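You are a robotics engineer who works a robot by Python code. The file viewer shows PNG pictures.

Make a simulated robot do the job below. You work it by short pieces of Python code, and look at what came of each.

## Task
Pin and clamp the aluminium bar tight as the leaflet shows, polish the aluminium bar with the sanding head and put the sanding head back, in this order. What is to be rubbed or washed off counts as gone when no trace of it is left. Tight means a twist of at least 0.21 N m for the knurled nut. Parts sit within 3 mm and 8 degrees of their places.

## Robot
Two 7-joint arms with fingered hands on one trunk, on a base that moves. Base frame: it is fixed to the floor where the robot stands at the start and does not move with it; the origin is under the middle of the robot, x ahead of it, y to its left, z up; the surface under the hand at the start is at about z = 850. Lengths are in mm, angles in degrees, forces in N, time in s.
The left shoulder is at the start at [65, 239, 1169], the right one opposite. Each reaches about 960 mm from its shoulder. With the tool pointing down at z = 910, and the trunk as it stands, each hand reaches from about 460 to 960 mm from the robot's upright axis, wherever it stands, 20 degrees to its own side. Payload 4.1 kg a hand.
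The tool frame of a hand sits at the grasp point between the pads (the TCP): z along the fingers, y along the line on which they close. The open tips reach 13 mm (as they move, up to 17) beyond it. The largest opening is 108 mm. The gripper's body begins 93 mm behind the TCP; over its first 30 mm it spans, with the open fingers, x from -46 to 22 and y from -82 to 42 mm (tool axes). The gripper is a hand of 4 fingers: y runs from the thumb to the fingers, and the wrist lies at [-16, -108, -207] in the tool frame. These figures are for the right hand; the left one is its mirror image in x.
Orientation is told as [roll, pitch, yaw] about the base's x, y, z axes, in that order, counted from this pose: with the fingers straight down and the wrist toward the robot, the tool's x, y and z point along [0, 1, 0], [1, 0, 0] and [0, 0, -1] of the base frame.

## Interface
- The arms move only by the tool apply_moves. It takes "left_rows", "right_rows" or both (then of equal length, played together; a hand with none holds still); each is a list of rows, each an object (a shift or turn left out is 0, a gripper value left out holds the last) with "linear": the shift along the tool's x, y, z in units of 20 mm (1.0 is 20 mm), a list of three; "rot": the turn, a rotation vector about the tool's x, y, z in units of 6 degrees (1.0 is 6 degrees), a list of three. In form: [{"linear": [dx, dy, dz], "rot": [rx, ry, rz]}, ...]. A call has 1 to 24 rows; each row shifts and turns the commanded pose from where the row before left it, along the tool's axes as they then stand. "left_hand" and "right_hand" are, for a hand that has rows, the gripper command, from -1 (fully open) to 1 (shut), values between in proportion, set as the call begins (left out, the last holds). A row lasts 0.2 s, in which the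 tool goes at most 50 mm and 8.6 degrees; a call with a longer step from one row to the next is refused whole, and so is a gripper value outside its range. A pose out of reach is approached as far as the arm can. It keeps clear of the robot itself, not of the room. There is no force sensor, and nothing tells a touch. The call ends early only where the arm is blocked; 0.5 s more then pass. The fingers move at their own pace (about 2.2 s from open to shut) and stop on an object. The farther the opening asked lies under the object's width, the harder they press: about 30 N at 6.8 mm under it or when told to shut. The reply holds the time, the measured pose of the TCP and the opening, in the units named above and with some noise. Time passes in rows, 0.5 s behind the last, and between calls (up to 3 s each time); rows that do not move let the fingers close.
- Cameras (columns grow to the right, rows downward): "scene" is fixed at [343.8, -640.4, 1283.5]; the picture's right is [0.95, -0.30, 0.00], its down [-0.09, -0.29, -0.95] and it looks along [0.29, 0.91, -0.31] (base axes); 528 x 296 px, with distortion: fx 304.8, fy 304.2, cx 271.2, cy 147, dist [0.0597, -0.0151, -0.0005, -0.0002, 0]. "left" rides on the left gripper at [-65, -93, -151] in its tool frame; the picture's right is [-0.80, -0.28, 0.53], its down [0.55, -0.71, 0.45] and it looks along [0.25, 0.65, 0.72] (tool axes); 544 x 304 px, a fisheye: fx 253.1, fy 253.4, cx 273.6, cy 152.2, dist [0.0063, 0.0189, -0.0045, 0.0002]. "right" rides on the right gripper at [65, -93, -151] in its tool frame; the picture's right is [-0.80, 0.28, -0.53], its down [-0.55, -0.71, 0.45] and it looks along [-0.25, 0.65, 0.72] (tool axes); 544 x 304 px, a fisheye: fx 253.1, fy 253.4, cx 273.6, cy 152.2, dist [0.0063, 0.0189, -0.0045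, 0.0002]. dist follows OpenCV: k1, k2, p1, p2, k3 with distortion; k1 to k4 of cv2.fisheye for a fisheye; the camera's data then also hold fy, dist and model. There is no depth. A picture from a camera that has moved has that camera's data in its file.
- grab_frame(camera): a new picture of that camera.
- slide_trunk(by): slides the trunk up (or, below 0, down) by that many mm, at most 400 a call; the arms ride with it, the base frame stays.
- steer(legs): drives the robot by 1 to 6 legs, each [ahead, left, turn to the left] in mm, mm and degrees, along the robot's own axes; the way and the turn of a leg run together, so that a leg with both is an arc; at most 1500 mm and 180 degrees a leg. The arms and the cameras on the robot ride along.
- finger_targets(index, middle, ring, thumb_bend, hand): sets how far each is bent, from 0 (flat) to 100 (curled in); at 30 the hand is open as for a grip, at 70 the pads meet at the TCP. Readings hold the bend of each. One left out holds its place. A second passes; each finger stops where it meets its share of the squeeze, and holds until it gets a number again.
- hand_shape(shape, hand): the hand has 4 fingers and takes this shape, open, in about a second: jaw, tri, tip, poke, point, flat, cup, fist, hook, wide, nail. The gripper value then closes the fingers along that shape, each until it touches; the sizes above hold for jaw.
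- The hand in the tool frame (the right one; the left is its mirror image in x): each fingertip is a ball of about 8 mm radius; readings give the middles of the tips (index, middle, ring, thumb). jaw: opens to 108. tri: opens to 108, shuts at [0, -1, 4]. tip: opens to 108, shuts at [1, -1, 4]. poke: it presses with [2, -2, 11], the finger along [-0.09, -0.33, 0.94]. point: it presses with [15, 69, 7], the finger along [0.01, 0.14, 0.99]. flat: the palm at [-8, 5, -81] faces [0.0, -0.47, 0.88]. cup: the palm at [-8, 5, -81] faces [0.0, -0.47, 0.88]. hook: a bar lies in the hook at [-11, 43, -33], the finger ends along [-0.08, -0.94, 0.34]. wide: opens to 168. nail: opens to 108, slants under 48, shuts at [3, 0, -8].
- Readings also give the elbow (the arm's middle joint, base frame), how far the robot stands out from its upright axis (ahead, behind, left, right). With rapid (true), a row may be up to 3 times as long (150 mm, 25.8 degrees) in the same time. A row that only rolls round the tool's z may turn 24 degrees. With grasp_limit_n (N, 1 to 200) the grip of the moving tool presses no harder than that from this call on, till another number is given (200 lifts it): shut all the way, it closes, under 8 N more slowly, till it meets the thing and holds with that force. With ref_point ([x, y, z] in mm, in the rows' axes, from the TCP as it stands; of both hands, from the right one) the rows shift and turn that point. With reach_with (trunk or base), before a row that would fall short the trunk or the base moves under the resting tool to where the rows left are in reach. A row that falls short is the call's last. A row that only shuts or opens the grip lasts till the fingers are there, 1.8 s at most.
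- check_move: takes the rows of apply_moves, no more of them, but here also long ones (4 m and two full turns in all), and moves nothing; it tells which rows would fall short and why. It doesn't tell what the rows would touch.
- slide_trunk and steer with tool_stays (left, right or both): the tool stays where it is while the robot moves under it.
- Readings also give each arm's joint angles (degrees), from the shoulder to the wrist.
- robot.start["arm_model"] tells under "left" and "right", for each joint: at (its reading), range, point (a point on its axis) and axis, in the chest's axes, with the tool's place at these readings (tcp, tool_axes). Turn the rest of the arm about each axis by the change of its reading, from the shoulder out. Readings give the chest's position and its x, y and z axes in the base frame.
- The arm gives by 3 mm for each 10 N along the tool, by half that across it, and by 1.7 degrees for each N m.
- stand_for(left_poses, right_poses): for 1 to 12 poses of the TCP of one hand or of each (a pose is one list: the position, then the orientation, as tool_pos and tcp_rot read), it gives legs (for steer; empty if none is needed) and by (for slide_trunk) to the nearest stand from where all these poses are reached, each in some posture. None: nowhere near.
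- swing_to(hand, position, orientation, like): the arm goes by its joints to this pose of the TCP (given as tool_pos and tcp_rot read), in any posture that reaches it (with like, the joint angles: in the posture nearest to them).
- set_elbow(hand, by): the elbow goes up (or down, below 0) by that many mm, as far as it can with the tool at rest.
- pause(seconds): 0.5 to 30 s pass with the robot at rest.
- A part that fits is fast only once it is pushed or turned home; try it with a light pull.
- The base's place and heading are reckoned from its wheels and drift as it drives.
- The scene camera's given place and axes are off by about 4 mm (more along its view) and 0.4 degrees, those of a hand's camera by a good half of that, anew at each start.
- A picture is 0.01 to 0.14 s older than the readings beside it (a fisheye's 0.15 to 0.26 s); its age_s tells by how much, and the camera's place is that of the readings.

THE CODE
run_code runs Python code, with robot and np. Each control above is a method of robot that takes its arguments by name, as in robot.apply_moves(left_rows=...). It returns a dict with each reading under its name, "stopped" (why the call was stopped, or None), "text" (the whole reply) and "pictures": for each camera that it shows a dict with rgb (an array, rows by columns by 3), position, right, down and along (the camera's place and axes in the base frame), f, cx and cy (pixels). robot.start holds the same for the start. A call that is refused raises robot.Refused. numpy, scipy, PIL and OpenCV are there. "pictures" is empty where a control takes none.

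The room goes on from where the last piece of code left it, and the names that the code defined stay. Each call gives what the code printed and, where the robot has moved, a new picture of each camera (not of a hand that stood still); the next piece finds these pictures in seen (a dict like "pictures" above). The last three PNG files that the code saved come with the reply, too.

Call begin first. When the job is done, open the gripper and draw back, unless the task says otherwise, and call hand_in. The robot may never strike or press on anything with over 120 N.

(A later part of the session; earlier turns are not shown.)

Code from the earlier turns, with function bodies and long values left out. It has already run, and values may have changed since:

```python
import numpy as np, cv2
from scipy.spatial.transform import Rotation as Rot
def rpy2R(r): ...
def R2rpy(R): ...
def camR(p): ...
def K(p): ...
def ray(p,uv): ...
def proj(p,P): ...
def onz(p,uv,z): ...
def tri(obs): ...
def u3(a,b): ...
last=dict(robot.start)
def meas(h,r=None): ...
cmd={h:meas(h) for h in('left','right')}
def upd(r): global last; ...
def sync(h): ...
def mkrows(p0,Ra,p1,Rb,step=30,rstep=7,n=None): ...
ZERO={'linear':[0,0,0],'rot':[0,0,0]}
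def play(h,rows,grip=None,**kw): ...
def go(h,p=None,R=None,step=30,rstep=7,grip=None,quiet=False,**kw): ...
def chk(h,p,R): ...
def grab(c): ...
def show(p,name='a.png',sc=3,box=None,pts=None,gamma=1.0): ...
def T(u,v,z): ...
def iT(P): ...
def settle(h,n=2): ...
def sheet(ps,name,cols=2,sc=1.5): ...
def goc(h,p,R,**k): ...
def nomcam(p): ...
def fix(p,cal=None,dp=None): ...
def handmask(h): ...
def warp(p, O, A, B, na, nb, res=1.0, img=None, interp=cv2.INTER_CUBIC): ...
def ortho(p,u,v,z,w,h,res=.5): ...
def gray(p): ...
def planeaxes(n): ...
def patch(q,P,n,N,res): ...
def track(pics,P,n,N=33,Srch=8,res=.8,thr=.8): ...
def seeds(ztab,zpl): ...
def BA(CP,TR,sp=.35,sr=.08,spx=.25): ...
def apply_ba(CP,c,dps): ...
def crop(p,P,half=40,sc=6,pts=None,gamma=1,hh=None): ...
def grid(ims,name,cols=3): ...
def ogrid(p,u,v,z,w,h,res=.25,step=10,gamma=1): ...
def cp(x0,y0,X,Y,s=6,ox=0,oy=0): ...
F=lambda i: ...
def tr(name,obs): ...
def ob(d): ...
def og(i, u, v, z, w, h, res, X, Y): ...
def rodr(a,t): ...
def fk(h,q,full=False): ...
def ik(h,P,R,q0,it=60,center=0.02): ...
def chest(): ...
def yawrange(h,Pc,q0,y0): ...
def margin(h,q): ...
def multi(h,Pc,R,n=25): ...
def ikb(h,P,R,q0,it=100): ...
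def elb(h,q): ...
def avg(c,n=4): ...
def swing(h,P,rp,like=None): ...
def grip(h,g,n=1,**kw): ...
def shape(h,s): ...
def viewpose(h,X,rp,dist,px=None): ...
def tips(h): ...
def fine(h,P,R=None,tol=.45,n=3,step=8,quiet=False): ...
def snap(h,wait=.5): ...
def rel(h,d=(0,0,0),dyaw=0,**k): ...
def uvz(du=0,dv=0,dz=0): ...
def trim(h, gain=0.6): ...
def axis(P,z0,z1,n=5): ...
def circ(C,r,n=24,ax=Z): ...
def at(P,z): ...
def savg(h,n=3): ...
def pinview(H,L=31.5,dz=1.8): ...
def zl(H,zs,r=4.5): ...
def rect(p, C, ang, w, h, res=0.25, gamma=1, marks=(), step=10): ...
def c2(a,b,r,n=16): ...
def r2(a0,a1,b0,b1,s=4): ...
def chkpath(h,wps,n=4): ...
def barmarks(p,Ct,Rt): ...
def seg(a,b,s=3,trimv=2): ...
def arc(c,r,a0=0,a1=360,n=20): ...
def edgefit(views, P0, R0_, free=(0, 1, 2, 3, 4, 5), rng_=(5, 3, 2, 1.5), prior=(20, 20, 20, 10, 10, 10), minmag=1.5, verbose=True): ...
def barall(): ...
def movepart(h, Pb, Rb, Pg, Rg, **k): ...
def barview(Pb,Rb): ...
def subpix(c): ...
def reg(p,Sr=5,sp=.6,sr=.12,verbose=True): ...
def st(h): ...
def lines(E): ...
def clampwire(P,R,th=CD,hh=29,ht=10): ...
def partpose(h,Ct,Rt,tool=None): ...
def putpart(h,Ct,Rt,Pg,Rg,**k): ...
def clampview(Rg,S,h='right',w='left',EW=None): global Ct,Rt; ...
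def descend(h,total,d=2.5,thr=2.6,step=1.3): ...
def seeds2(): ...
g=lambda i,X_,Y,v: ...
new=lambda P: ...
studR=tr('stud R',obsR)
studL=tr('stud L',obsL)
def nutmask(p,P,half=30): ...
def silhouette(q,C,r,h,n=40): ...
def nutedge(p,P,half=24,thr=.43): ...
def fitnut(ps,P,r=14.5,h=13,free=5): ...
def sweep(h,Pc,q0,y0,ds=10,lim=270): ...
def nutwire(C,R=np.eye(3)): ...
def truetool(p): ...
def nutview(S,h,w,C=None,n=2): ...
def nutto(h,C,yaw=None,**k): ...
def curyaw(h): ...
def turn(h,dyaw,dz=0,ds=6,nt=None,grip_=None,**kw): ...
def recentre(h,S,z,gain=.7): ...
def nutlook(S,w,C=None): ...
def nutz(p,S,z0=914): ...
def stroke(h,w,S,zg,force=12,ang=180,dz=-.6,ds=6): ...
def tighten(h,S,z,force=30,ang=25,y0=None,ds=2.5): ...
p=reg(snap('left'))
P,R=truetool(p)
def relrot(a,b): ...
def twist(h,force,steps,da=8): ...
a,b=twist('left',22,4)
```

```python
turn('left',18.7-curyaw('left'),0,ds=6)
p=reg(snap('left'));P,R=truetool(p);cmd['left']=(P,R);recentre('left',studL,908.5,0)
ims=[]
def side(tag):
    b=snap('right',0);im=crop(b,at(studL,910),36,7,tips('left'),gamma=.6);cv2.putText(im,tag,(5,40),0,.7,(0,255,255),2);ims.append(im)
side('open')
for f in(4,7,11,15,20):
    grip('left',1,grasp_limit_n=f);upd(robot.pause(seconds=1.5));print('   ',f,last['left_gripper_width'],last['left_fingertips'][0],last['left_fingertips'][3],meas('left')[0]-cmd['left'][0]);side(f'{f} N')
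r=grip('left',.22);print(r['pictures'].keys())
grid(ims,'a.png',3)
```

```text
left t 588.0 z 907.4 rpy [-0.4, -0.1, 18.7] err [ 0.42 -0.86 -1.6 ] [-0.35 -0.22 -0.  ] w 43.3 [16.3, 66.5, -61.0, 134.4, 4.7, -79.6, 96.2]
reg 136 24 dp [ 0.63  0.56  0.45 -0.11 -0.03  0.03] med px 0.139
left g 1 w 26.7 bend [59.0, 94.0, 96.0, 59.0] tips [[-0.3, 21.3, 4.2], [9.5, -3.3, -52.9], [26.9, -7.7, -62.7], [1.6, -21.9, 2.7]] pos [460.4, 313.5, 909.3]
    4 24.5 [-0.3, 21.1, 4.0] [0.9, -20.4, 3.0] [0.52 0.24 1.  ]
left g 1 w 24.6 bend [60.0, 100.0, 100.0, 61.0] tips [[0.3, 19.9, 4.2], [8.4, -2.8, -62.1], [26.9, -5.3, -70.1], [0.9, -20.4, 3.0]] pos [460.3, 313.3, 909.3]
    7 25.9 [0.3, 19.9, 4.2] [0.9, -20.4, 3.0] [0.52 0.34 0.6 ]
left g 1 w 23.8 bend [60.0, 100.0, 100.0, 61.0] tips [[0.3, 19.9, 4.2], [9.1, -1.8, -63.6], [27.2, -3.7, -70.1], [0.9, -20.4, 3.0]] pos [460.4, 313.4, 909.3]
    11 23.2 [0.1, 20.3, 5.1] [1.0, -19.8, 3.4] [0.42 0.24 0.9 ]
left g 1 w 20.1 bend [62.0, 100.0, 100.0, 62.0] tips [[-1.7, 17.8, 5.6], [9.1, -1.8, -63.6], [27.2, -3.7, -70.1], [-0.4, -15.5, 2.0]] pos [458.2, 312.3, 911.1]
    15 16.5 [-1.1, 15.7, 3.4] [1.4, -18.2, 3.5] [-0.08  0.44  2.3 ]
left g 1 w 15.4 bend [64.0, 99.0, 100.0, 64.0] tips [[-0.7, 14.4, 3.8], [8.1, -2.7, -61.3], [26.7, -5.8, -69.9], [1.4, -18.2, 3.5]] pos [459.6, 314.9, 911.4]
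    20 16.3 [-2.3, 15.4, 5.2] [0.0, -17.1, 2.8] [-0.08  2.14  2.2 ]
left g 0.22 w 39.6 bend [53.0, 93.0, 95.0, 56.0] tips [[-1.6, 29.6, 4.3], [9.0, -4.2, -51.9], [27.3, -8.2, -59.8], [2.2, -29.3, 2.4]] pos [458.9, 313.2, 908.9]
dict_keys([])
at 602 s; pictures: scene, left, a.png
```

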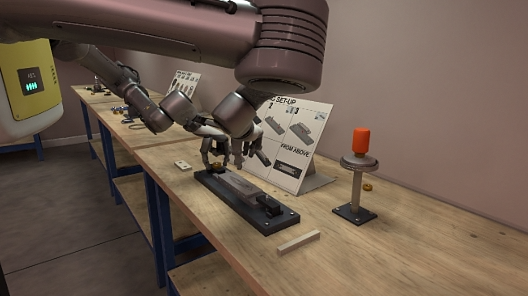

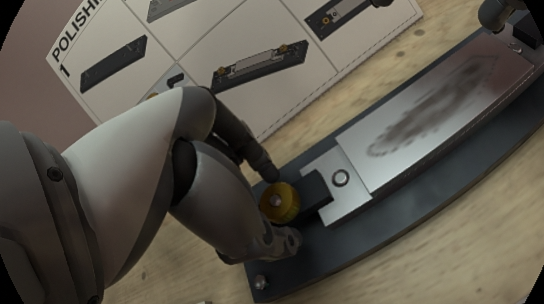

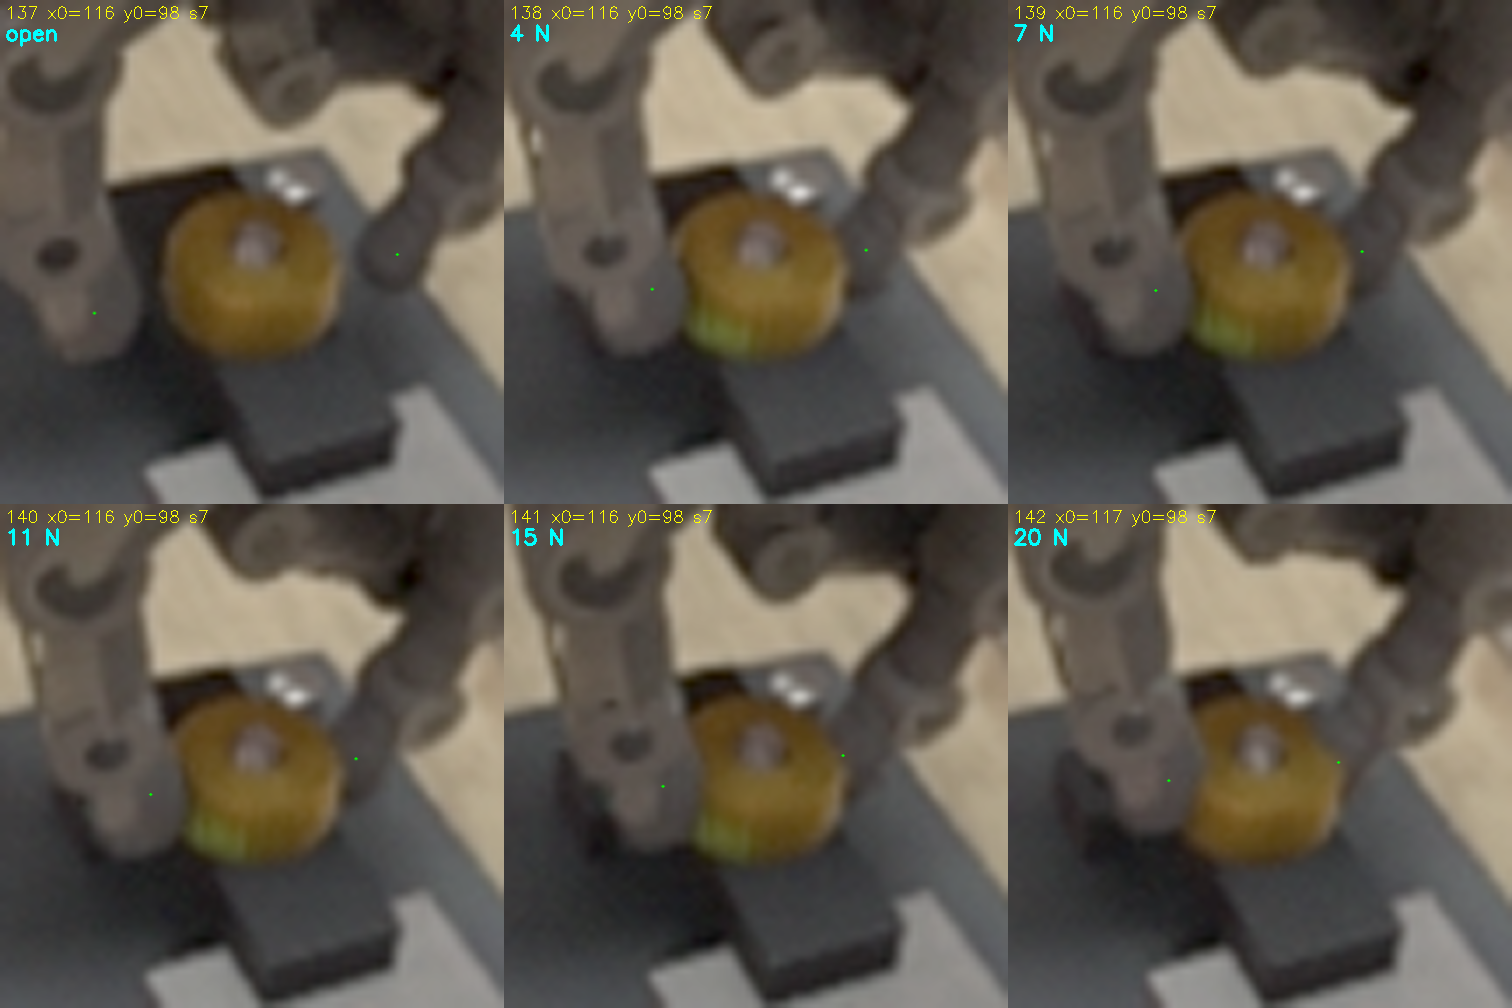

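```python
p=reg(snap('left'));P,R=truetool(p);cmd['left']=(P,R);recentre('left',studL,908.3,0)
grip('left',1,grasp_limit_n=7);grip('left',1,n=3)
z0=meas('left')[0][2];print('start',z0,cmd['left'][0][2])
for i in range(3):
    rel('left',(0,0,2),step=2,quiet=True);o=[meas('left')[0][2]-z0]
    for k in range(3):
        upd(robot.pause(seconds=1));o.append(meas('left')[0][2]-z0)
    print('cmd',2*(i+1),'moved',np.array(o),last['left_gripper_width'],last['left_fingertips'][0],last['left_fingertips'][3])
grip('left',.22);print(meas('left')[0][2]-z0)
```

```text
reg 143 24 dp [ 0.69  0.16  0.16 -0.06  0.04 -0.03] med px 0.13
left g 1 w 23.4 bend [63.0, 96.0, 98.0, 60.0] tips [[0.2, 15.5, 4.0], [9.4, -4.2, -55.9], [26.6, -7.6, -64.2], [0.7, -19.5, 2.5]] pos [460.9, 313.1, 909.0]
left g 1 w 21.7 bend [63.0, 100.0, 100.0, 62.0] tips [[-0.4, 16.5, 3.9], [9.4, -3.0, -63.1], [27.0, -4.1, -70.4], [0.6, -17.7, 2.8]] pos [460.7, 312.8, 908.9]
start 908.9 908.3
cmd 2 moved [0.1 0.2 1.5 1.5] 18.7 [0.2, 15.7, 3.7] [0.6, -17.7, 2.8]
cmd 4 moved [1.9 2.7 2.8 2.7] 17.1 [1.0, 17.1, 4.3] [-0.5, -17.7, 3.6]
cmd 6 moved [3.4 3.3 3.4 3.4] 17.6 [-0.4, 16.5, 4.9] [0.4, -17.4, 3.3]
left g 0.22 w 43.5 bend [54.0, 93.0, 95.0, 54.0] tips [[0.8, 29.2, 3.9], [10.2, -3.9, -51.7], [27.1, -8.2, -60.4], [3.1, -30.4, 3.1]] pos [460.4, 313.3, 912.7]
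3.800000000000068
at 618 s; pictures: scene, left
```

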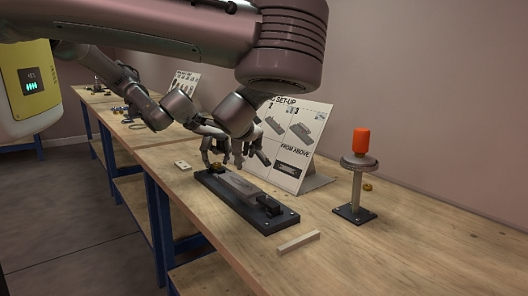

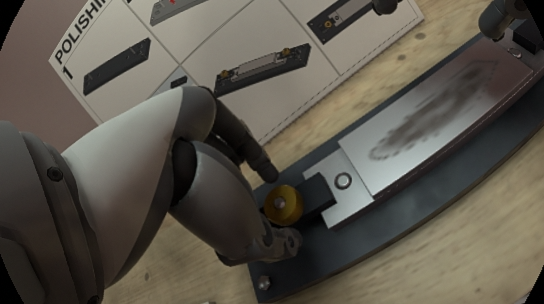

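```python
def qgrip(h,g,n=1,**kw): return upd(robot.apply_moves(**{h+'_rows':[ZERO]*n,h+'_hand':float(g)},**kw))
trim('left',.8);recentre('left',studL,912.3,0)
for y in(36,27,18,9,0,-9,-18,-27,-36):
    P,R=cmd['left'];go('left',P,[0,0,y],quiet=True)
    qgrip('left',1,grasp_limit_n=3);upd(robot.pause(seconds=1.0));t=np.array(last['left_fingertips'])
    print(y,'gap',round(t[0,1]-t[3,1],1),t[0],t[3],'w',last['left_gripper_width'],'err',meas('left')[0]-cmd['left'][0])
    qgrip('left',.3)
```

```text
36 gap 42.2 [-0.5 21.5  4.2] [  1.6 -20.7   3.7] w 26.5 err [ 0.02 -1.86  0.7 ]
27 gap 41.6 [ 0.4 21.2  4.4] [  1.4 -20.4   2.7] w 27.7 err [-0.48 -0.36  1.2 ]
18 gap 42.9 [-0.9 21.1  3.7] [  0.6 -21.8   3.1] w 29.3 err [-2.38 -0.16  0.7 ]
9 gap 41.5 [ 0.  20.9  5.9] [  0.7 -20.6   2.7] w 26.3 err [-1.98 -0.46  0.7 ]
0 gap 43.4 [ 0.7 22.8  4.6] [  1.3 -20.6   2.8] w 28.8 err [-2.38 -0.36  1.2 ]
-9 gap 41.9 [ 0.1 21.7  3.9] [  0.6 -20.2   2.5] w 27.8 err [-0.48  0.84 -0.4 ]
-18 gap 44.0 [ 0.2 21.9  4.1] [  1.  -22.1   2.6] w 28.1 err [-0.48 -0.26  1.9 ]
-27 gap 42.9 [ 1.2 21.9  3.4] [  1.4 -21.    2.9] w 28.3 err [-0.38 -0.66  1.6 ]
-36 gap 43.2 [ 0.5 21.6  4. ] [  1.  -21.6   2.7] w 26.2 err [-0.78 -0.16  1.4 ]
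at 660 s; pictures: scene, left
```

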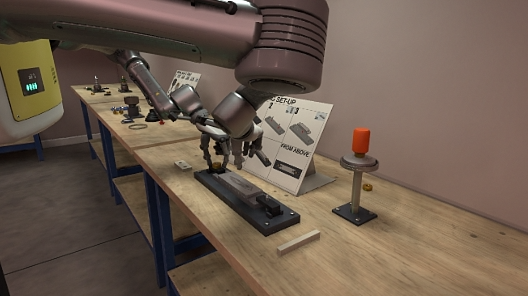

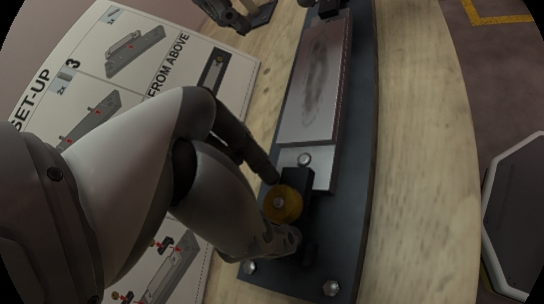

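```python
def gap(h):
    t=np.array(last[h+'_fingertips']);return round(t[0,1]-t[3,1],1)
def ramp(h,fs):
    for f in fs:
        qgrip(h,1,grasp_limit_n=f);upd(robot.pause(seconds=.7));print('   ',f,'N gap',gap(h),'w',last[h+'_gripper_width'],'err',meas(h)[0]-cmd[h][0],'yaw',last[h+'_tcp_rot'][2])
P,R=cmd['left'];go('left',P,[0,0,32],quiet=True)
p=reg(snap('left'));P,R=truetool(p);cmd['left']=(P,R);recentre('left',studL,909,0)
ramp('left',(3,6,9))
for i in range(5):
    turn('left',-3,0,1.5);print('    gap',gap('left'))
a=savg('left',2);y_b=last['left_tcp_rot'][2]
qgrip('left',.3);b=savg('left',2);d=relrot(a,b)
print('release: reading yaw',round(last['left_tcp_rot'][2]-y_b,2),'camera',d,'=> twist about',round(-d[5]/1.7,2),'N m')
```

```text
reg 144 31 dp [ 0.23 -0.07  0.52 -0.08  0.03  0.03] med px 0.125
    3 N gap 42.0 w 26.6 err [-0.19 -0.4  -0.3 ] yaw 31.9
    6 N gap 40.7 w 24.9 err [-0.19 -0.4  -0.2 ] yaw 31.9
    9 N gap 33.7 w 17.4 err [-1.59  1.5   3.1 ] yaw 32.2
left t 669.0 z 912.0 rpy [-0.3, 0.5, 29.5] err [-1.31  1.11  3.  ] [-0.51  0.29  0.52] w 16.4 [16.7, 62.3, -59.2, 134.6, 6.6, -90.3, 102.1]
    gap 33.8
left t 670.0 z 910.8 rpy [-0.4, 0.5, 26.7] err [-2.83  3.92  1.8 ] [-0.58  0.27  0.72] w 14.0 [16.4, 63.7, -59.2, 134.8, 6.6, -87.5, 100.4]
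    gap 33.2
left t 670.9 z 912.2 rpy [-0.2, 0.2, 23.6] err [-0.55  2.02  3.2 ] [-0.26  0.1   0.62] w 10.8 [16.3, 64.8, -59.6, 134.9, 6.2, -84.9, 98.4]
    gap 32.9
left t 671.8 z 911.9 rpy [-0.2, 0.5, 20.4] err [-0.17  2.03  2.9 ] [-0.36  0.4   0.42] w 11.7 [16.3, 66.0, -59.7, 134.8, 6.4, -81.8, 96.3]
    gap 32.9
left t 672.8 z 910.8 rpy [-0.1, 0.5, 17.8] err [-1.79  3.44  1.8 ] [-0.24  0.45  0.82] w 10.9 [16.0, 67.1, -60.0, 134.9, 6.0, -79.4, 94.6]
    gap 32.9
release: reading yaw -0.6 camera [ 0.79 -3.74 -2.51  0.08  0.1  -0.58] => twist about 0.34 N m
at 675 s; pictures: scene, left
```

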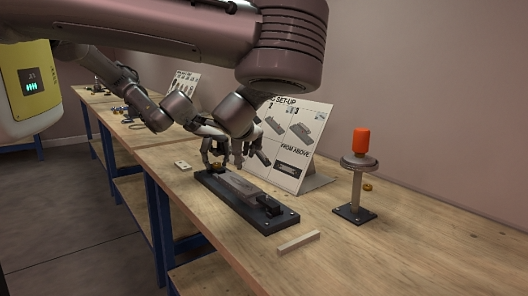

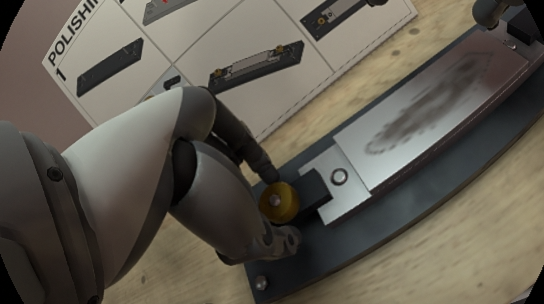

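```python
def twist2(h,S,y0,z,fs,steps,da=3,openg=.3):
    P,R=cmd[h];go(h,P,[0,0,y0],quiet=True)
    p=reg(snap(h),verbose=False);P,R=truetool(p);cmd[h]=(P,R);recentre(h,S,z,0)
    ramp(h,fs)
    for i in range(steps):
        ok=turn(h,-da,0,1.5);print('    gap',gap(h),last[h+'_fingertips'])
        if not ok: break
    a=savg(h,2);y_b=last[h+'_tcp_rot'][2]
    qgrip(h,openg);b=savg(h,2);d=relrot(a,b)
    print('release: reading yaw',round(last[h+'_tcp_rot'][2]-y_b,2),'camera',d,'=> twist about',round(-d[5]/1.7,2),'N m')
    return a,b
a,b=twist2('left',studL,27,910,(3,5),4)
```

```text
3 N gap 43.1 w 29.7 err [-0.33  0.51 -0.5 ] yaw 27.0
    5 N gap 40.9 w 27.2 err [-0.43  0.61 -0.2 ] yaw 27.0
left t 681.5 z 909.7 rpy [-0.1, 0.0, 24.0] err [-0.15  0.72 -0.3 ] [-0.09 -0.04 -0.03] w 26.8 [16.3, 64.3, -59.8, 134.8, 5.6, -85.4, 98.8]
    gap 42.6 [[0.3, 20.2, 4.0], [8.5, -3.2, -61.0], [27.2, -7.0, -69.0], [0.9, -22.4, 2.3]]
left t 682.1 z 909.7 rpy [0.0, 0.1, 21.1] err [-0.67  0.63 -0.3 ] [-0.04  0.09  0.07] w 26.6 [16.1, 65.5, -60.0, 134.9, 5.5, -82.8, 96.9]
    gap 41.7 [[0.2, 20.9, 4.5], [8.5, -3.2, -61.0], [27.2, -7.0, -69.0], [1.0, -20.8, 3.0]]
left t 682.9 z 909.6 rpy [-0.1, 0.3, 18.4] err [-0.39  0.74 -0.4 ] [-0.19  0.25  0.37] w 26.9 [16.0, 66.6, -60.1, 134.8, 5.7, -80.0, 95.1]
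    gap 40.0 [[0.5, 19.2, 3.9], [8.5, -3.2, -61.0], [27.2, -7.0, -69.0], [1.0, -20.8, 3.0]]
left t 683.8 z 909.4 rpy [0.0, -0.1, 15.0] err [-0.31  0.65 -0.6 ] [ 0.03 -0.1  -0.03] w 27.4 [16.5, 68.0, -61.3, 134.6, 5.1, -76.7, 93.6]
    gap 40.0 [[0.5, 19.2, 3.9], [8.5, -3.2, -61.0], [27.2, -7.0, -69.0], [1.0, -20.8, 3.0]]
release: reading yaw 0.0 camera [-0.04 -0.54  0.08 -0.02  0.07 -0.08] => twist about 0.05 N m
at 686 s; pictures: scene
```

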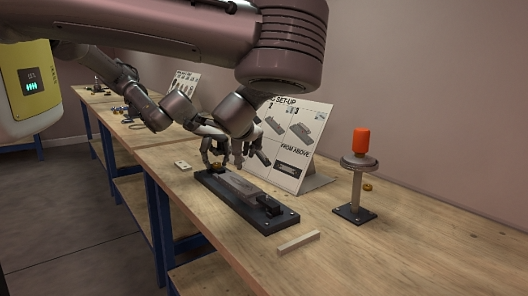

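```python
p=reg(snap('left'),verbose=False);P,R=truetool(p);cmd['left']=(P,R);recentre('left',studL,907.5,0)
ramp('left',(3,5))
s0=savg('left',2);reg(s0,sp=3,sr=1,verbose=False);z0=truetool(s0)[0][2]
def zcam():
    s=snap('left',0);reg(s,sp=3,sr=1,verbose=False);return round(truetool(s)[0][2]-z0,2)
for i in range(2):
    rel('left',(0,0,2.5),step=1.25,quiet=True);o=[zcam()]
    for k in(.5,1,3):
        upd(robot.pause(seconds=k));o.append(zcam())
    print('cmd',2.5*(i+1),'moved',np.array(o),gap('left'))
qgrip('left',.3);print('free',zcam())
```

```text
3 N gap 42.2 w 24.2 err [-0.61 -0.55  0.5 ] yaw 14.9
    5 N gap 35.1 w 18.6 err [-0.11  2.25  3.1 ] yaw 15.4
cmd 2.5 moved [0.14 0.56 0.64 0.65] 34.1
cmd 5.0 moved [0.98 1.07 1.04 1.01] 34.1
free 1.41
at 704 s; pictures: scene
```

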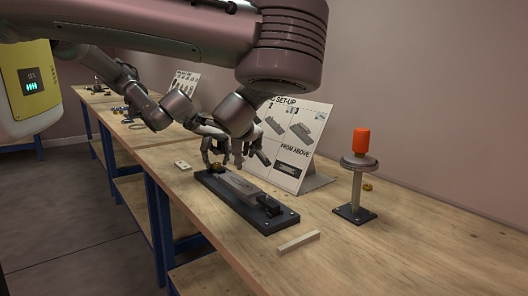

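```python
def twist3(h,S,y0,z,gs,steps,da=3,openg=.3,lim=30):
    P,R=cmd[h];go(h,P,[0,0,y0],quiet=True)
    p=reg(snap(h),verbose=False);P,R=truetool(p);cmd[h]=(P,R);recentre(h,S,z,0)
    for g in gs:
        qgrip(h,g,grasp_limit_n=lim);upd(robot.pause(seconds=.7));print('    g',g,'gap',gap(h),'w',last[h+'_gripper_width'],'err',meas(h)[0]-cmd[h][0],'yaw',last[h+'_tcp_rot'][2])
    for i in range(steps):
        ok=turn(h,-da,0,1.5);print('    gap',gap(h),last[h+'_fingertips'])
        if not ok: break
    a=savg(h,2);y_b=last[h+'_tcp_rot'][2];w='right' if h=='left' else 'left';s=snap(w,0);s['tp']=tips(h)
    qgrip(h,openg);b=savg(h,2);d=relrot(a,b)
    print('release: reading yaw',round(last[h+'_tcp_rot'][2]-y_b,2),'camera',d,'=> twist about',round(-d[5]/1.7,2),'N m')
    grid([crop(a,at(S,908),42,9,None,gamma=.6),crop(s,at(S,908),36,10,s['tp'],gamma=.6)],'a.png',2)
    return a,b
a,b=twist3('left',studL,27,911.3,(.45,.58),5)
```

```text
g 0.45 gap 43.5 w 28.8 err [-0.52  0.31 -0.5 ] yaw 27.1
    g 0.58 gap 40.4 w 26.0 err [-0.72  0.81 -0.8 ] yaw 27.1
left t 710.2 z 910.4 rpy [0.2, 0.0, 24.3] err [-0.55  0.72 -0.9 ] [0.18 0.08 0.14] w 25.7 [16.4, 64.0, -59.8, 134.8, 5.7, -86.2, 98.7]
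    gap 40.4 [[0.5, 18.8, 4.5], [8.7, -1.9, -62.7], [27.6, -3.9, -70.8], [1.3, -21.6, 2.7]]
left t 711.1 z 910.5 rpy [0.0, 0.0, 21.4] err [-0.57  0.73 -0.8 ] [0.   0.   0.24] w 25.8 [16.1, 65.3, -59.9, 134.8, 5.3, -83.0, 96.9]
    gap 40.4 [[0.5, 18.8, 4.5], [8.7, -1.9, -62.7], [27.6, -3.9, -70.8], [1.3, -21.6, 2.7]]
left t 712.0 z 910.6 rpy [0.0, 0.1, 18.5] err [-0.59  0.54 -0.7 ] [-0.03  0.09  0.34] w 25.8 [16.5, 66.9, -60.8, 134.9, 5.4, -80.0, 95.8]
    gap 41.4 [[0.2, 19.8, 3.5], [8.7, -1.9, -62.7], [27.6, -3.9, -70.8], [1.3, -21.6, 2.7]]
left t 712.9 z 910.6 rpy [0.3, -0.1, 15.4] err [-0.71  1.95 -0.7 ] [ 0.32 -0.02  0.24] w 25.8 [16.5, 67.9, -61.1, 134.8, 5.1, -77.4, 93.6]
    gap 40.6 [[-0.2, 19.0, 3.6], [8.7, -1.9, -62.7], [27.6, -3.9, -70.8], [1.3, -21.6, 2.7]]
left t 713.8 z 910.5 rpy [0.2, -0.2, 12.6] err [-0.62  1.76 -0.8 ] [ 0.24 -0.15  0.44] w 25.8 [16.3, 68.9, -61.2, 134.7, 4.9, -74.5, 91.7]
    gap 40.6 [[-0.2, 19.0, 3.6], [8.7, -1.9, -62.7], [27.6, -3.9, -70.8], [1.3, -21.6, 2.7]]
release: reading yaw -0.4 camera [-0.04 -0.76 -0.01 -0.04 -0.14 -0.24] => twist about 0.14 N m
at 716 s; pictures: scene, a.png
```

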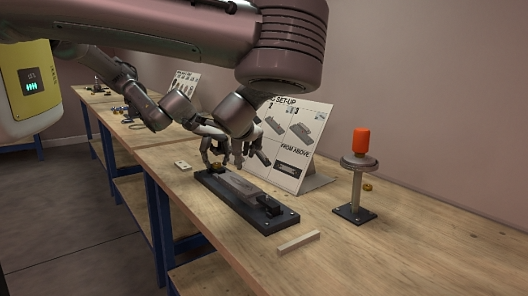

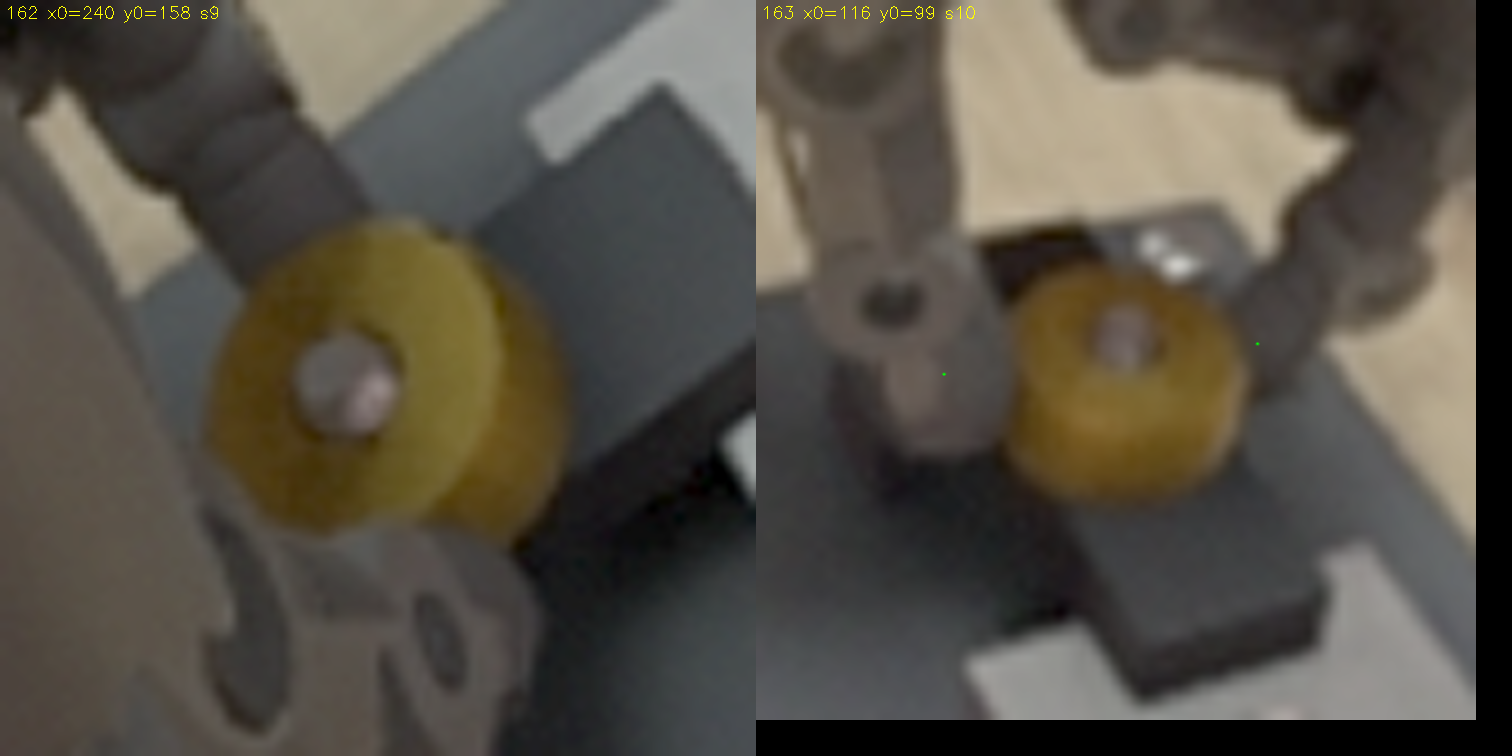

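```python
a,b=twist3('left',studL,29,911.6,(.45,.58,.66),6,lim=40)
```

```text
g 0.45 gap 44.2 w 30.5 err [-0.21 -0.69 -0.1 ] yaw 28.7
    g 0.58 gap 40.0 w 26.0 err [-0.31 -0.39  0.1 ] yaw 28.9
    g 0.66 gap 40.8 w 23.5 err [-1.21 -0.19  0.9 ] yaw 28.8
left t 724.1 z 912.5 rpy [-0.2, 0.1, 25.8] err [-1.54  0.02  0.9 ] [-0.22  0.    0.13] w 23.7 [16.7, 63.8, -60.0, 135.0, 5.9, -87.3, 100.2]
    gap 40.8 [[-0.2, 20.1, 4.7], [8.2, -3.4, -63.3], [27.3, -5.7, -70.4], [1.4, -20.7, 2.4]]
left t 725.0 z 912.5 rpy [0.0, -0.3, 23.1] err [-1.26 -0.27  0.9 ] [ 0.12 -0.28  0.43] w 23.7 [16.5, 64.6, -60.3, 134.9, 5.1, -85.0, 98.5]
    gap 40.8 [[-0.2, 20.1, 4.7], [8.2, -3.4, -63.3], [27.3, -5.7, -70.4], [1.4, -20.7, 2.4]]
left t 725.9 z 910.9 rpy [-0.1, 0.0, 20.1] err [ 0.02 -0.57 -0.7 ] [-0.09 -0.03  0.43] w 23.7 [16.5, 65.8, -60.4, 134.9, 5.4, -82.2, 96.5]
    gap 40.2 [[-0.4, 19.5, 4.6], [8.2, -3.4, -63.3], [27.3, -5.7, -70.4], [1.4, -20.7, 2.4]]
left t 726.8 z 910.9 rpy [-0.1, 0.0, 17.3] err [-0.4  -0.46 -0.7 ] [-0.1  -0.03  0.63] w 23.4 [16.2, 67.0, -60.5, 135.0, 5.3, -79.3, 94.7]
    gap 41.3 [[-0.4, 20.6, 4.5], [8.2, -3.4, -63.3], [27.3, -5.7, -70.4], [1.4, -20.7, 2.4]]
left t 727.7 z 911.2 rpy [0.2, -0.1, 13.9] err [-1.12 -0.14 -0.4 ] [ 0.22 -0.05  0.23] w 23.6 [16.1, 68.2, -60.8, 134.9, 5.1, -76.3, 92.4]
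    gap 41.3 [[-0.4, 20.6, 4.5], [8.2, -3.4, -63.3], [27.3, -5.7, -70.4], [1.4, -20.7, 2.4]]
left t 728.6 z 911.5 rpy [0.1, -0.4, 11.3] err [-0.83  0.77 -0.1 ] [ 0.17 -0.37  0.63] w 23.7 [15.8, 69.3, -60.8, 134.7, 4.7, -73.2, 90.8]
    gap 40.0 [[-0.1, 19.3, 3.9], [8.2, -3.4, -63.3], [27.3, -5.7, -70.4], [1.4, -20.7, 2.4]]
release: reading yaw -0.3 camera [ 0.54 -0.77 -0.15 -0.02 -0.09 -0.25] => twist about 0.15 N m
at 731 s; pictures: scene, a.png
```

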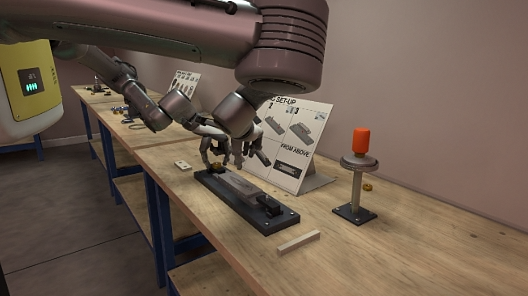

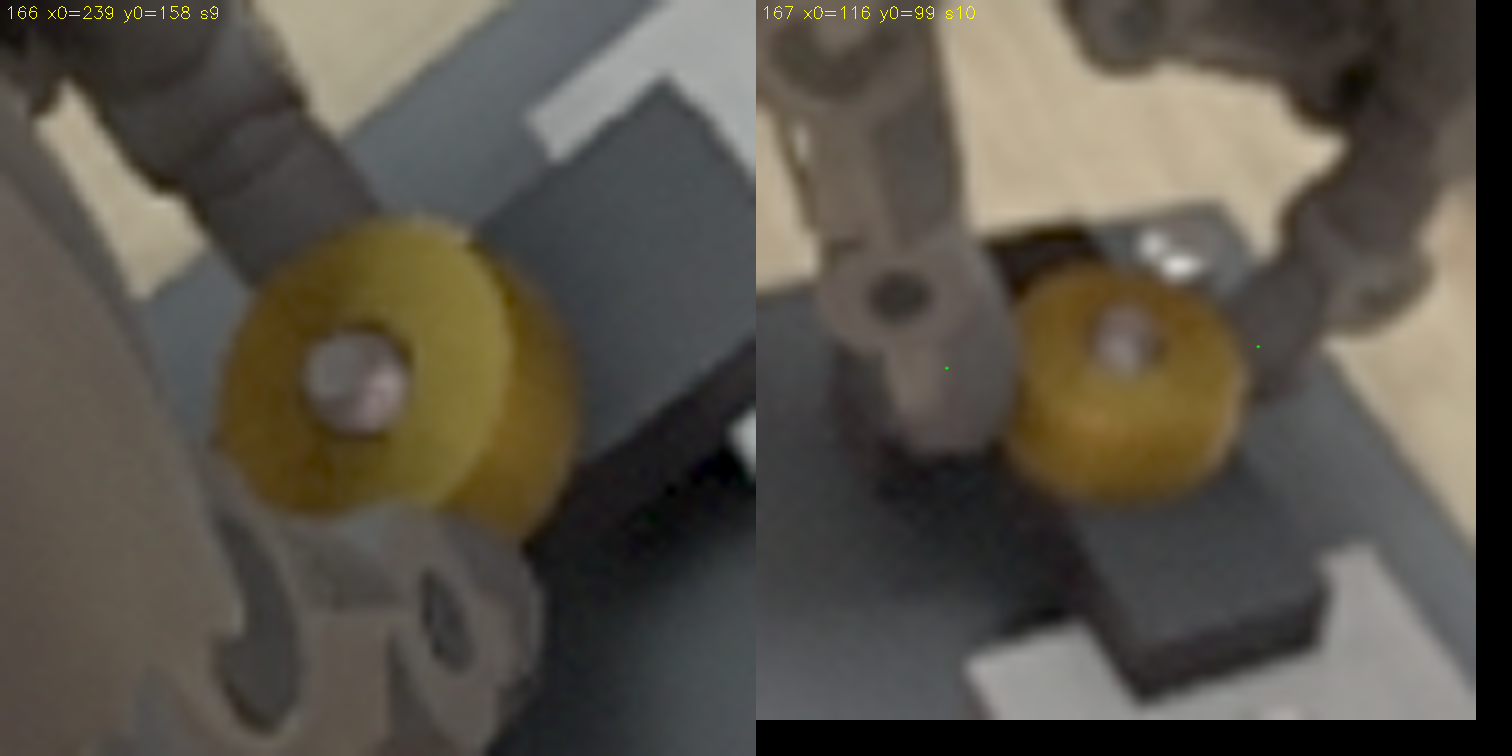

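```python
trim('left',.7);rel('left',(0,0,30),step=8)
shape('left','tri');grip('left',.28)
Nt=np.array([-.2,-.3,1.])
recentre('left',studL,917,.7)
a,b=twist3('left',studL,28,912.3,(.47,.6,.68),6,openg=.28,lim=40)
```

```text
left t 732.4 at [459.1 313.2 941.4] rpy [ 0.1 -0.4 10.9] err [-1.44 -0.71  0.78] [-0.02 -0.13  0.07] w 39.5
left tri w 103.7 [[-8.8, 60.9, 4.5], [10.4, 58.4, 5.0], [27.4, -8.2, -60.3], [6.7, -61.2, 3.6]]
left g 0.28 w 39.0 bend [56.0, 56.0, 95.0, 55.0] tips [[-9.2, 26.1, 3.9], [10.3, 27.3, 3.9], [27.4, -8.2, -60.3], [2.6, -27.4, 2.9]] pos [459.1, 313.1, 941.3]
    g 0.47 gap 40.3 w 28.2 err [ 0.43 -0.5  -0.1 ] yaw 28.0
    g 0.6 gap 34.4 w 22.3 err [ 0.03 -0.4  -0.1 ] yaw 28.1
    g 0.68 gap 33.4 w 16.5 err [-0.27 -0.6  -0.1 ] yaw 28.2
left t 743.8 z 912.6 rpy [0.1, 0.0, 25.0] err [ 1.22 -0.69  0.3 ] [ 0.09  0.04 -0.08] w 17.7 [17.1, 64.2, -60.3, 135.1, 6.1, -86.9, 99.9]
    gap 33.4 [[-9.5, 16.0, 3.1], [9.8, 17.7, 4.8], [27.2, -4.0, -68.7], [0.1, -17.4, 3.1]]
left t 744.9 z 913.0 rpy [-0.2, -0.2, 22.2] err [-1.    0.52  0.7 ] [-0.11 -0.26  0.12] w 18.3 [16.7, 65.4, -60.6, 135.0, 5.3, -83.8, 98.1]
    gap 33.4 [[-9.5, 16.0, 3.1], [9.6, 16.2, 4.6], [27.0, -6.0, -66.0], [0.1, -17.4, 3.1]]
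left t 746.0 z 913.1 rpy [0.0, -0.1, 19.2] err [-0.71  0.53  0.8 ] [ 0.03 -0.09  0.12] w 18.3 [16.6, 66.5, -60.7, 135.1, 5.5, -81.0, 96.1]
    gap 35.3 [[-9.6, 16.9, 3.9], [9.6, 16.2, 4.6], [27.1, -6.6, -64.2], [0.2, -18.4, 3.0]]
left t 747.7 z 912.3 rpy [0.1, 0.3, 16.2] err [-0.23  1.24  0.  ] [0.01 0.32 0.12] w 17.1 [16.5, 68.0, -60.7, 135.0, 5.9, -77.8, 94.0]
    gap 35.6 [[-10.2, 16.5, 5.1], [9.3, 16.4, 4.4], [26.5, -7.9, -61.9], [0.3, -19.1, 2.7]]
left t 748.7 z 912.2 rpy [0.0, -0.1, 13.0] err [-0.54  1.26 -0.1 ] [ 0.02 -0.1  -0.08] w 14.1 [16.2, 69.0, -60.9, 134.7, 5.2, -74.5, 92.0]
    gap 34.8 [[-10.2, 16.5, 5.1], [10.3, 14.5, 5.2], [26.8, -6.0, -60.7], [1.8, -18.3, 3.9]]
left t 749.6 z 913.4 rpy [-0.1, 0.0, 10.4] err [-1.26  1.37  1.1 ] [-0.1  -0.02  0.32] w 12.6 [16.2, 70.1, -61.0, 134.8, 5.5, -72.1, 90.4]
    gap 34.6 [[-10.2, 16.5, 5.1], [8.2, 16.6, 4.4], [26.8, -6.0, -60.7], [1.1, -18.1, 4.2]]
release: reading yaw -0.3 camera [-0.09 -1.43 -1.12  0.24  0.09 -0.34] => twist about 0.2 N m
at 753 s; pictures: scene, a.png
```

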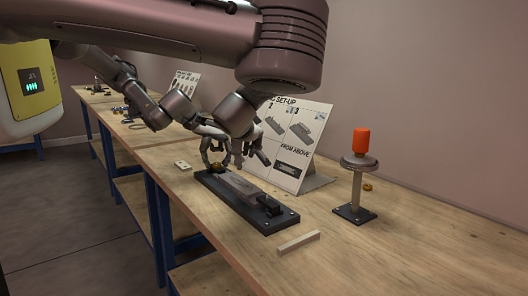

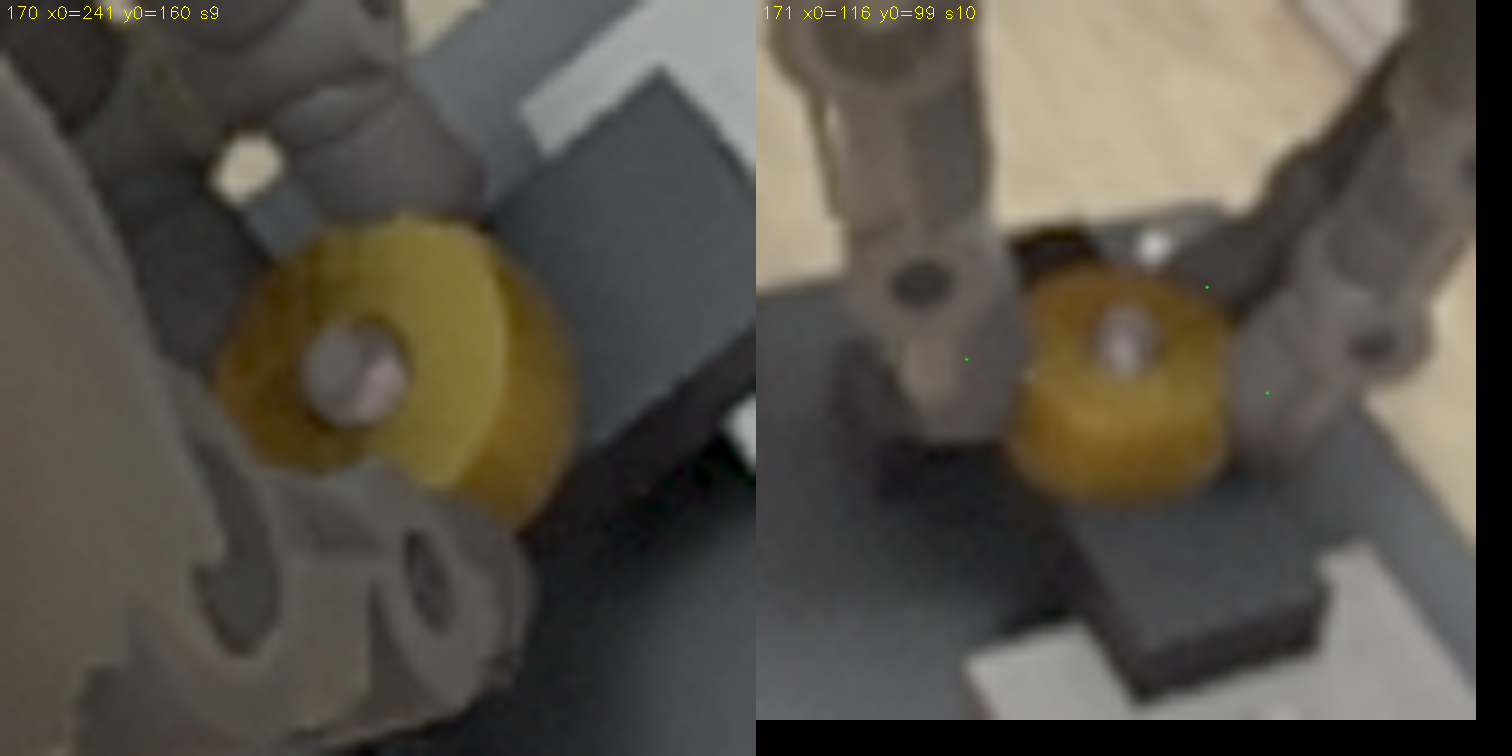

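```python
trim('left',.7);rel('left',(0,0,30),step=8,quiet=True)
shape('left','tip');qgrip('left',.3);Nt=np.array([-.3,-.3,3.])
go('left',at(studL,917),[0,0,18.7],quiet=True);recentre('left',studL,915,.7)
p=reg(snap('left'),verbose=False);P,R=truetool(p);cmd['left']=(P,R);recentre('left',studL,911,0)
for g in(.45,.62): qgrip('left',g,grasp_limit_n=40)
print('gap',gap('left'))
s0=snap('left');reg(s0,sp=3,sr=1,verbose=False);z0=truetool(s0)[0][2];print(z0)
for i in range(5):
    rel('left',(0,0,1.5),step=1.5,quiet=True);zr=meas('left')[0][2];o=[zcam()]
    upd(robot.pause(seconds=1));o.append(zcam())
    print('cmd',1.5*(i+1),'reading',round(zr-z0,1),'moved',np.array(o),gap('left'),last['left_fingertips'][0],last['left_fingertips'][3])
    if o[-1]>2.5: break
qgrip('left',.3);print('free',zcam())
```

```text
left tip w 103.9 [[0.1, 61.4, 2.9], [9.5, -2.6, -47.8], [27.3, -6.8, -59.8], [7.1, -59.9, 2.6]]
gap 38.7
911.7991733134734
cmd 1.5 reading 1.3 moved [-0.04  0.28] 39.1 [-5.2, 19.3, 4.6] [0.2, -19.8, 2.8]
cmd 3.0 reading 0.8 moved [0.41 0.72] 40.1 [-1.0, 20.3, 3.8] [0.2, -19.8, 2.8]
cmd 4.5 reading 0.9 moved [0.96 1.67] 39.8 [0.2, 20.0, 4.8] [0.2, -19.8, 2.8]
cmd 6.0 reading 2.4 moved [2.12 2.62] 39.8 [0.2, 20.0, 4.8] [0.2, -19.8, 2.8]
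free 5.48
at 770 s; pictures: scene, left
```

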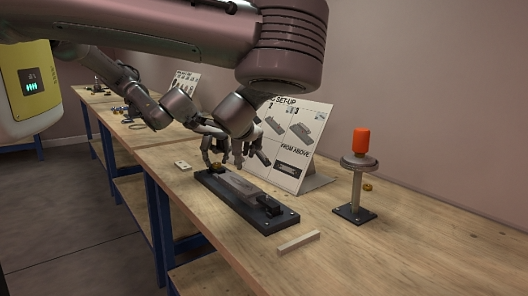

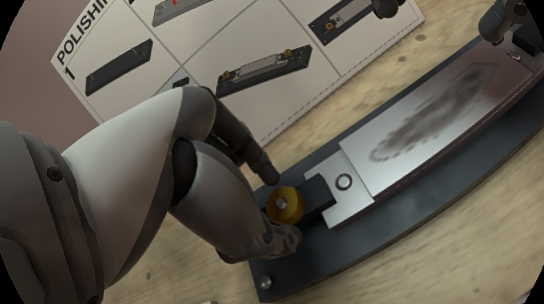

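```python
def campose(h):
    s=snap(h,0);s['dp']=np.zeros(6);reg(s,sp=3,sr=1,verbose=False,Sr=7);return truetool(s)[0],s
go('left',at(studL,916),[0,0,32],quiet=True);qgrip('left',.25,grasp_limit_n=200)
P,s=campose('left');cmd['left']=(P,cmd['left'][1]);go('left',at(studL,910.3),[0,0,32],quiet=True)
P,s=campose('left');off0=P-cmd['left'][0];print('free offset',off0,last['left_fingertips'][3])
def load(h):
    P,s=campose(h);R=cmd[h][1];e=R.T@(P-cmd[h][0]-off0);er=R.T@(meas(h)[0]-cmd[h][0]-off0)
    th=P+R@np.array(last[h+'_fingertips'][3])-at(studL if h=='left' else studR,P[2])
    print('  give cam',e,'reading',er,'N',(e*[6.7,6.7,3.3]).round(),'thumb',last[h+'_fingertips'][3],'r',round(np.hypot(*th[:2]),1));return e
for i in range(9):
    R=cmd['left'][1];rel('left',R[:,1]*(5 if i==0 else 2),step=1.5,quiet=True);e=load('left')
    if -e[1]>4.2 or abs(e[2])>3: break
s=snap('right',0);grid([crop(s,at(studL,908),36,10,tips('left'),gamma=.6)],'a.png',1)
```

```text
free offset [-0.42 -0.21  1.79] [2.3, -28.1, 3.1]
  give cam [ 0.15 -1.11  1.93] reading [ 1.04 -0.19  2.59] N [ 1. -7.  6.] thumb [2.3, -28.1, 3.1] r 24.8
  give cam [ 0.59 -1.51  2.45] reading [-0.21  0.56  0.59] N [  4. -10.   8.] thumb [2.2, -28.0, 3.7] r 23.1
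  give cam [ 0.18 -0.14  1.75] reading [ 0.41 -0.35  3.09] N [ 1. -1.  6.] thumb [2.5, -30.9, 3.0] r 22.7
  give cam [-0.08 -1.08  1.95] reading [-0.22 -0.97  1.89] N [-1. -7.  6.] thumb [3.4, -31.5, 2.9] r 22.3
  give cam [ 0.18 -1.83  1.63] reading [-0.21 -1.66  2.19] N [  1. -12.   5.] thumb [3.1, -31.3, 2.2] r 20.9
  give cam [ 0.03 -3.32  1.92] reading [-0.28 -3.36  2.49] N [  0. -22.   6.] thumb [3.1, -31.3, 2.2] r 20.3
  give cam [-0.16 -4.65  1.96] reading [-0.16 -5.17  2.99] N [ -1. -31.   6.] thumb [3.1, -31.3, 2.2] r 19.6
at 778 s; pictures: scene, left, a.png
```

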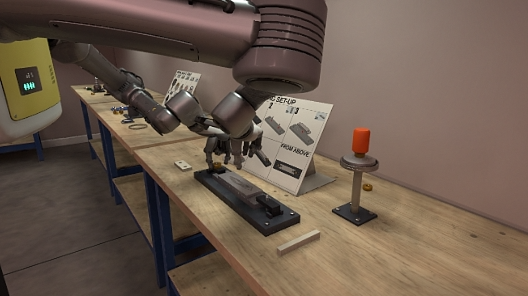

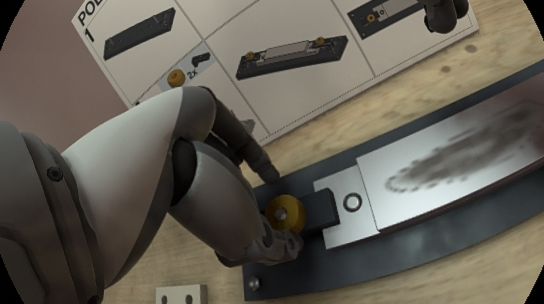

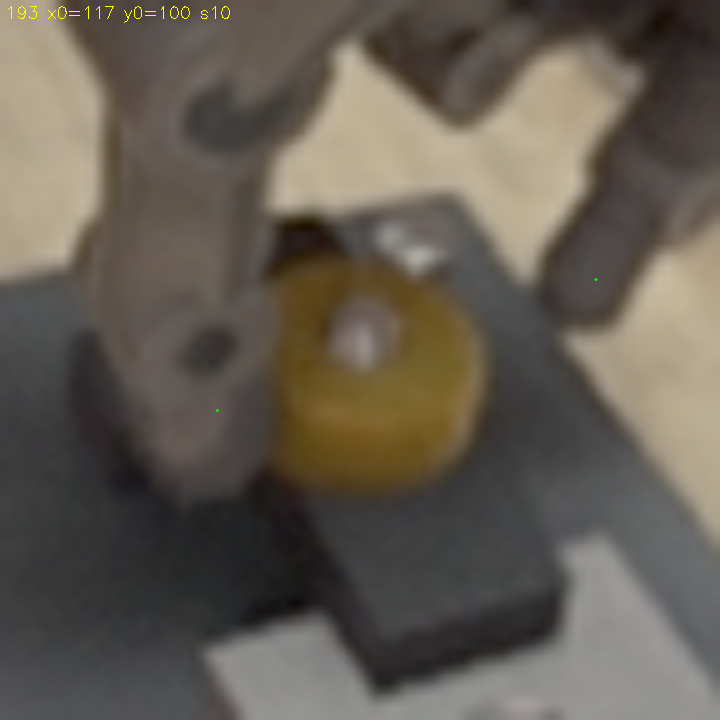

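```python
import inspect
e0=load('left')
P,R=cmd['left'];nt=R.T@(at(studL,P[2])-P);print(nt,curyaw('left'))
nt[2]=0
L=[]
for i in range(6):
    ok=turn('left',-4,0,2,nt=nt)
    e=load('left');L.append(e)
    if not ok:break
a=snap('left',0);s=snap('right',0);s['tp']=tips('left')
grid([crop(a,at(studL,908),42,9,None,gamma=.6),crop(s,at(studL,908),36,10,s['tp'],gamma=.6)],'a.png',2)
```

```text
give cam [-0.06 -4.57  2.04] reading [-0.16 -5.17  2.99] N [ -0. -31.   7.] thumb [3.1, -31.3, 2.2] r 19.6
[ -0. -17.   0.] 31.999999999999993
left t 779.2 z 909.9 rpy [0.1, 0.1, 27.7] err [-4.8  -3.16 -0.4 ] [ 0.04  0.14 -0.3 ] w 40.4 [17.8, 63.0, -59.5, 132.7, 7.3, -87.5, 100.5]
  give cam [-0.51 -5.35  2.39] reading [-0.54 -5.26  2.19] N [ -3. -36.   8.] thumb [2.5, -30.9, 3.1] r 19.8
left t 780.0 z 908.7 rpy [0.4, 0.0, 23.7] err [-6.33 -4.6  -1.6 ] [ 0.37  0.16 -0.3 ] w 39.8 [18.3, 64.5, -60.7, 132.9, 7.1, -84.1, 98.6]
  give cam [-1.11 -6.31  3.37] reading [-1.6  -7.18  3.39] N [ -7. -42.  11.] thumb [3.2, -30.2, 3.2] r 20.1
left t 780.9 z 908.9 rpy [0.1, 0.3, 19.9] err [-6.47 -5.   -1.4 ] [-0.01  0.32 -0.1 ] w 39.0 [18.2, 65.8, -60.9, 132.9, 7.0, -80.4, 96.1]
time_s: 780.9
left_tool_pos: [469.2, 313.7, 908.9]
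left_tcp_rot: [0.1, 0.3, 19.9]
left_gripper_width: 39.0
left_shape: tip
left_bend: [55.0, 93.0, 95.0, 55.0]
left_fingertips: [[0.1, 28.3, 4.1], [8.8, -4.3, -50.7], [26.3, -7.4, -60.5], [1.9, -30.6, 3.2]]
left_joint angles: [18.2, 65.8, -60.9, 132.9, 7.0, -80.4, 96.1]
left_elbow: [176.6, 574.0, 1168.8]
right_tool_pos: [517.7, 163.9, 975.9]
right_tcp_rot: [12.0, -15.1, 50.0]
right_gripper_width: 47.7
right_shape: tri
right_bend: [52.0, 52.0, 95.0, 52.0]
right_fingertips: [[9.0, 31.3, 3.3], [-9.6, 30.9, 4.1], [-26.8, -7.5, -59.8], [-2.9, -32.1, 2.4]]
right_joint angles: [78.5, 28.0, -89.4, 98.6, -144.7, 30.0, -109.6]
right_elbow: [465.6, -296.2, 1282.7]
left joints allow a turn about the tool's z of: [80.0, -40.0]
trunk travel left (down, up): [-836.0, 104.0]
robot x, y, heading: [-0.6, -0.6, 0.3]
stands out: [579.0, 289.0, 643.0, 361.0]
chest position: [1.1, -0.1, 1330.0]
chest axes: [[1.0, 0.0, -0.0011], [0.0, 1.0, -0.0003], [0.0011, 0.0003, 1.0]]
  give cam [0.51 1.3  1.38] reading [0.06 0.47 1.78] N [3. 9. 5.] thumb [1.9, -30.6, 3.2] r 20.6
at 781 s; pictures: scene, left, a.png
```

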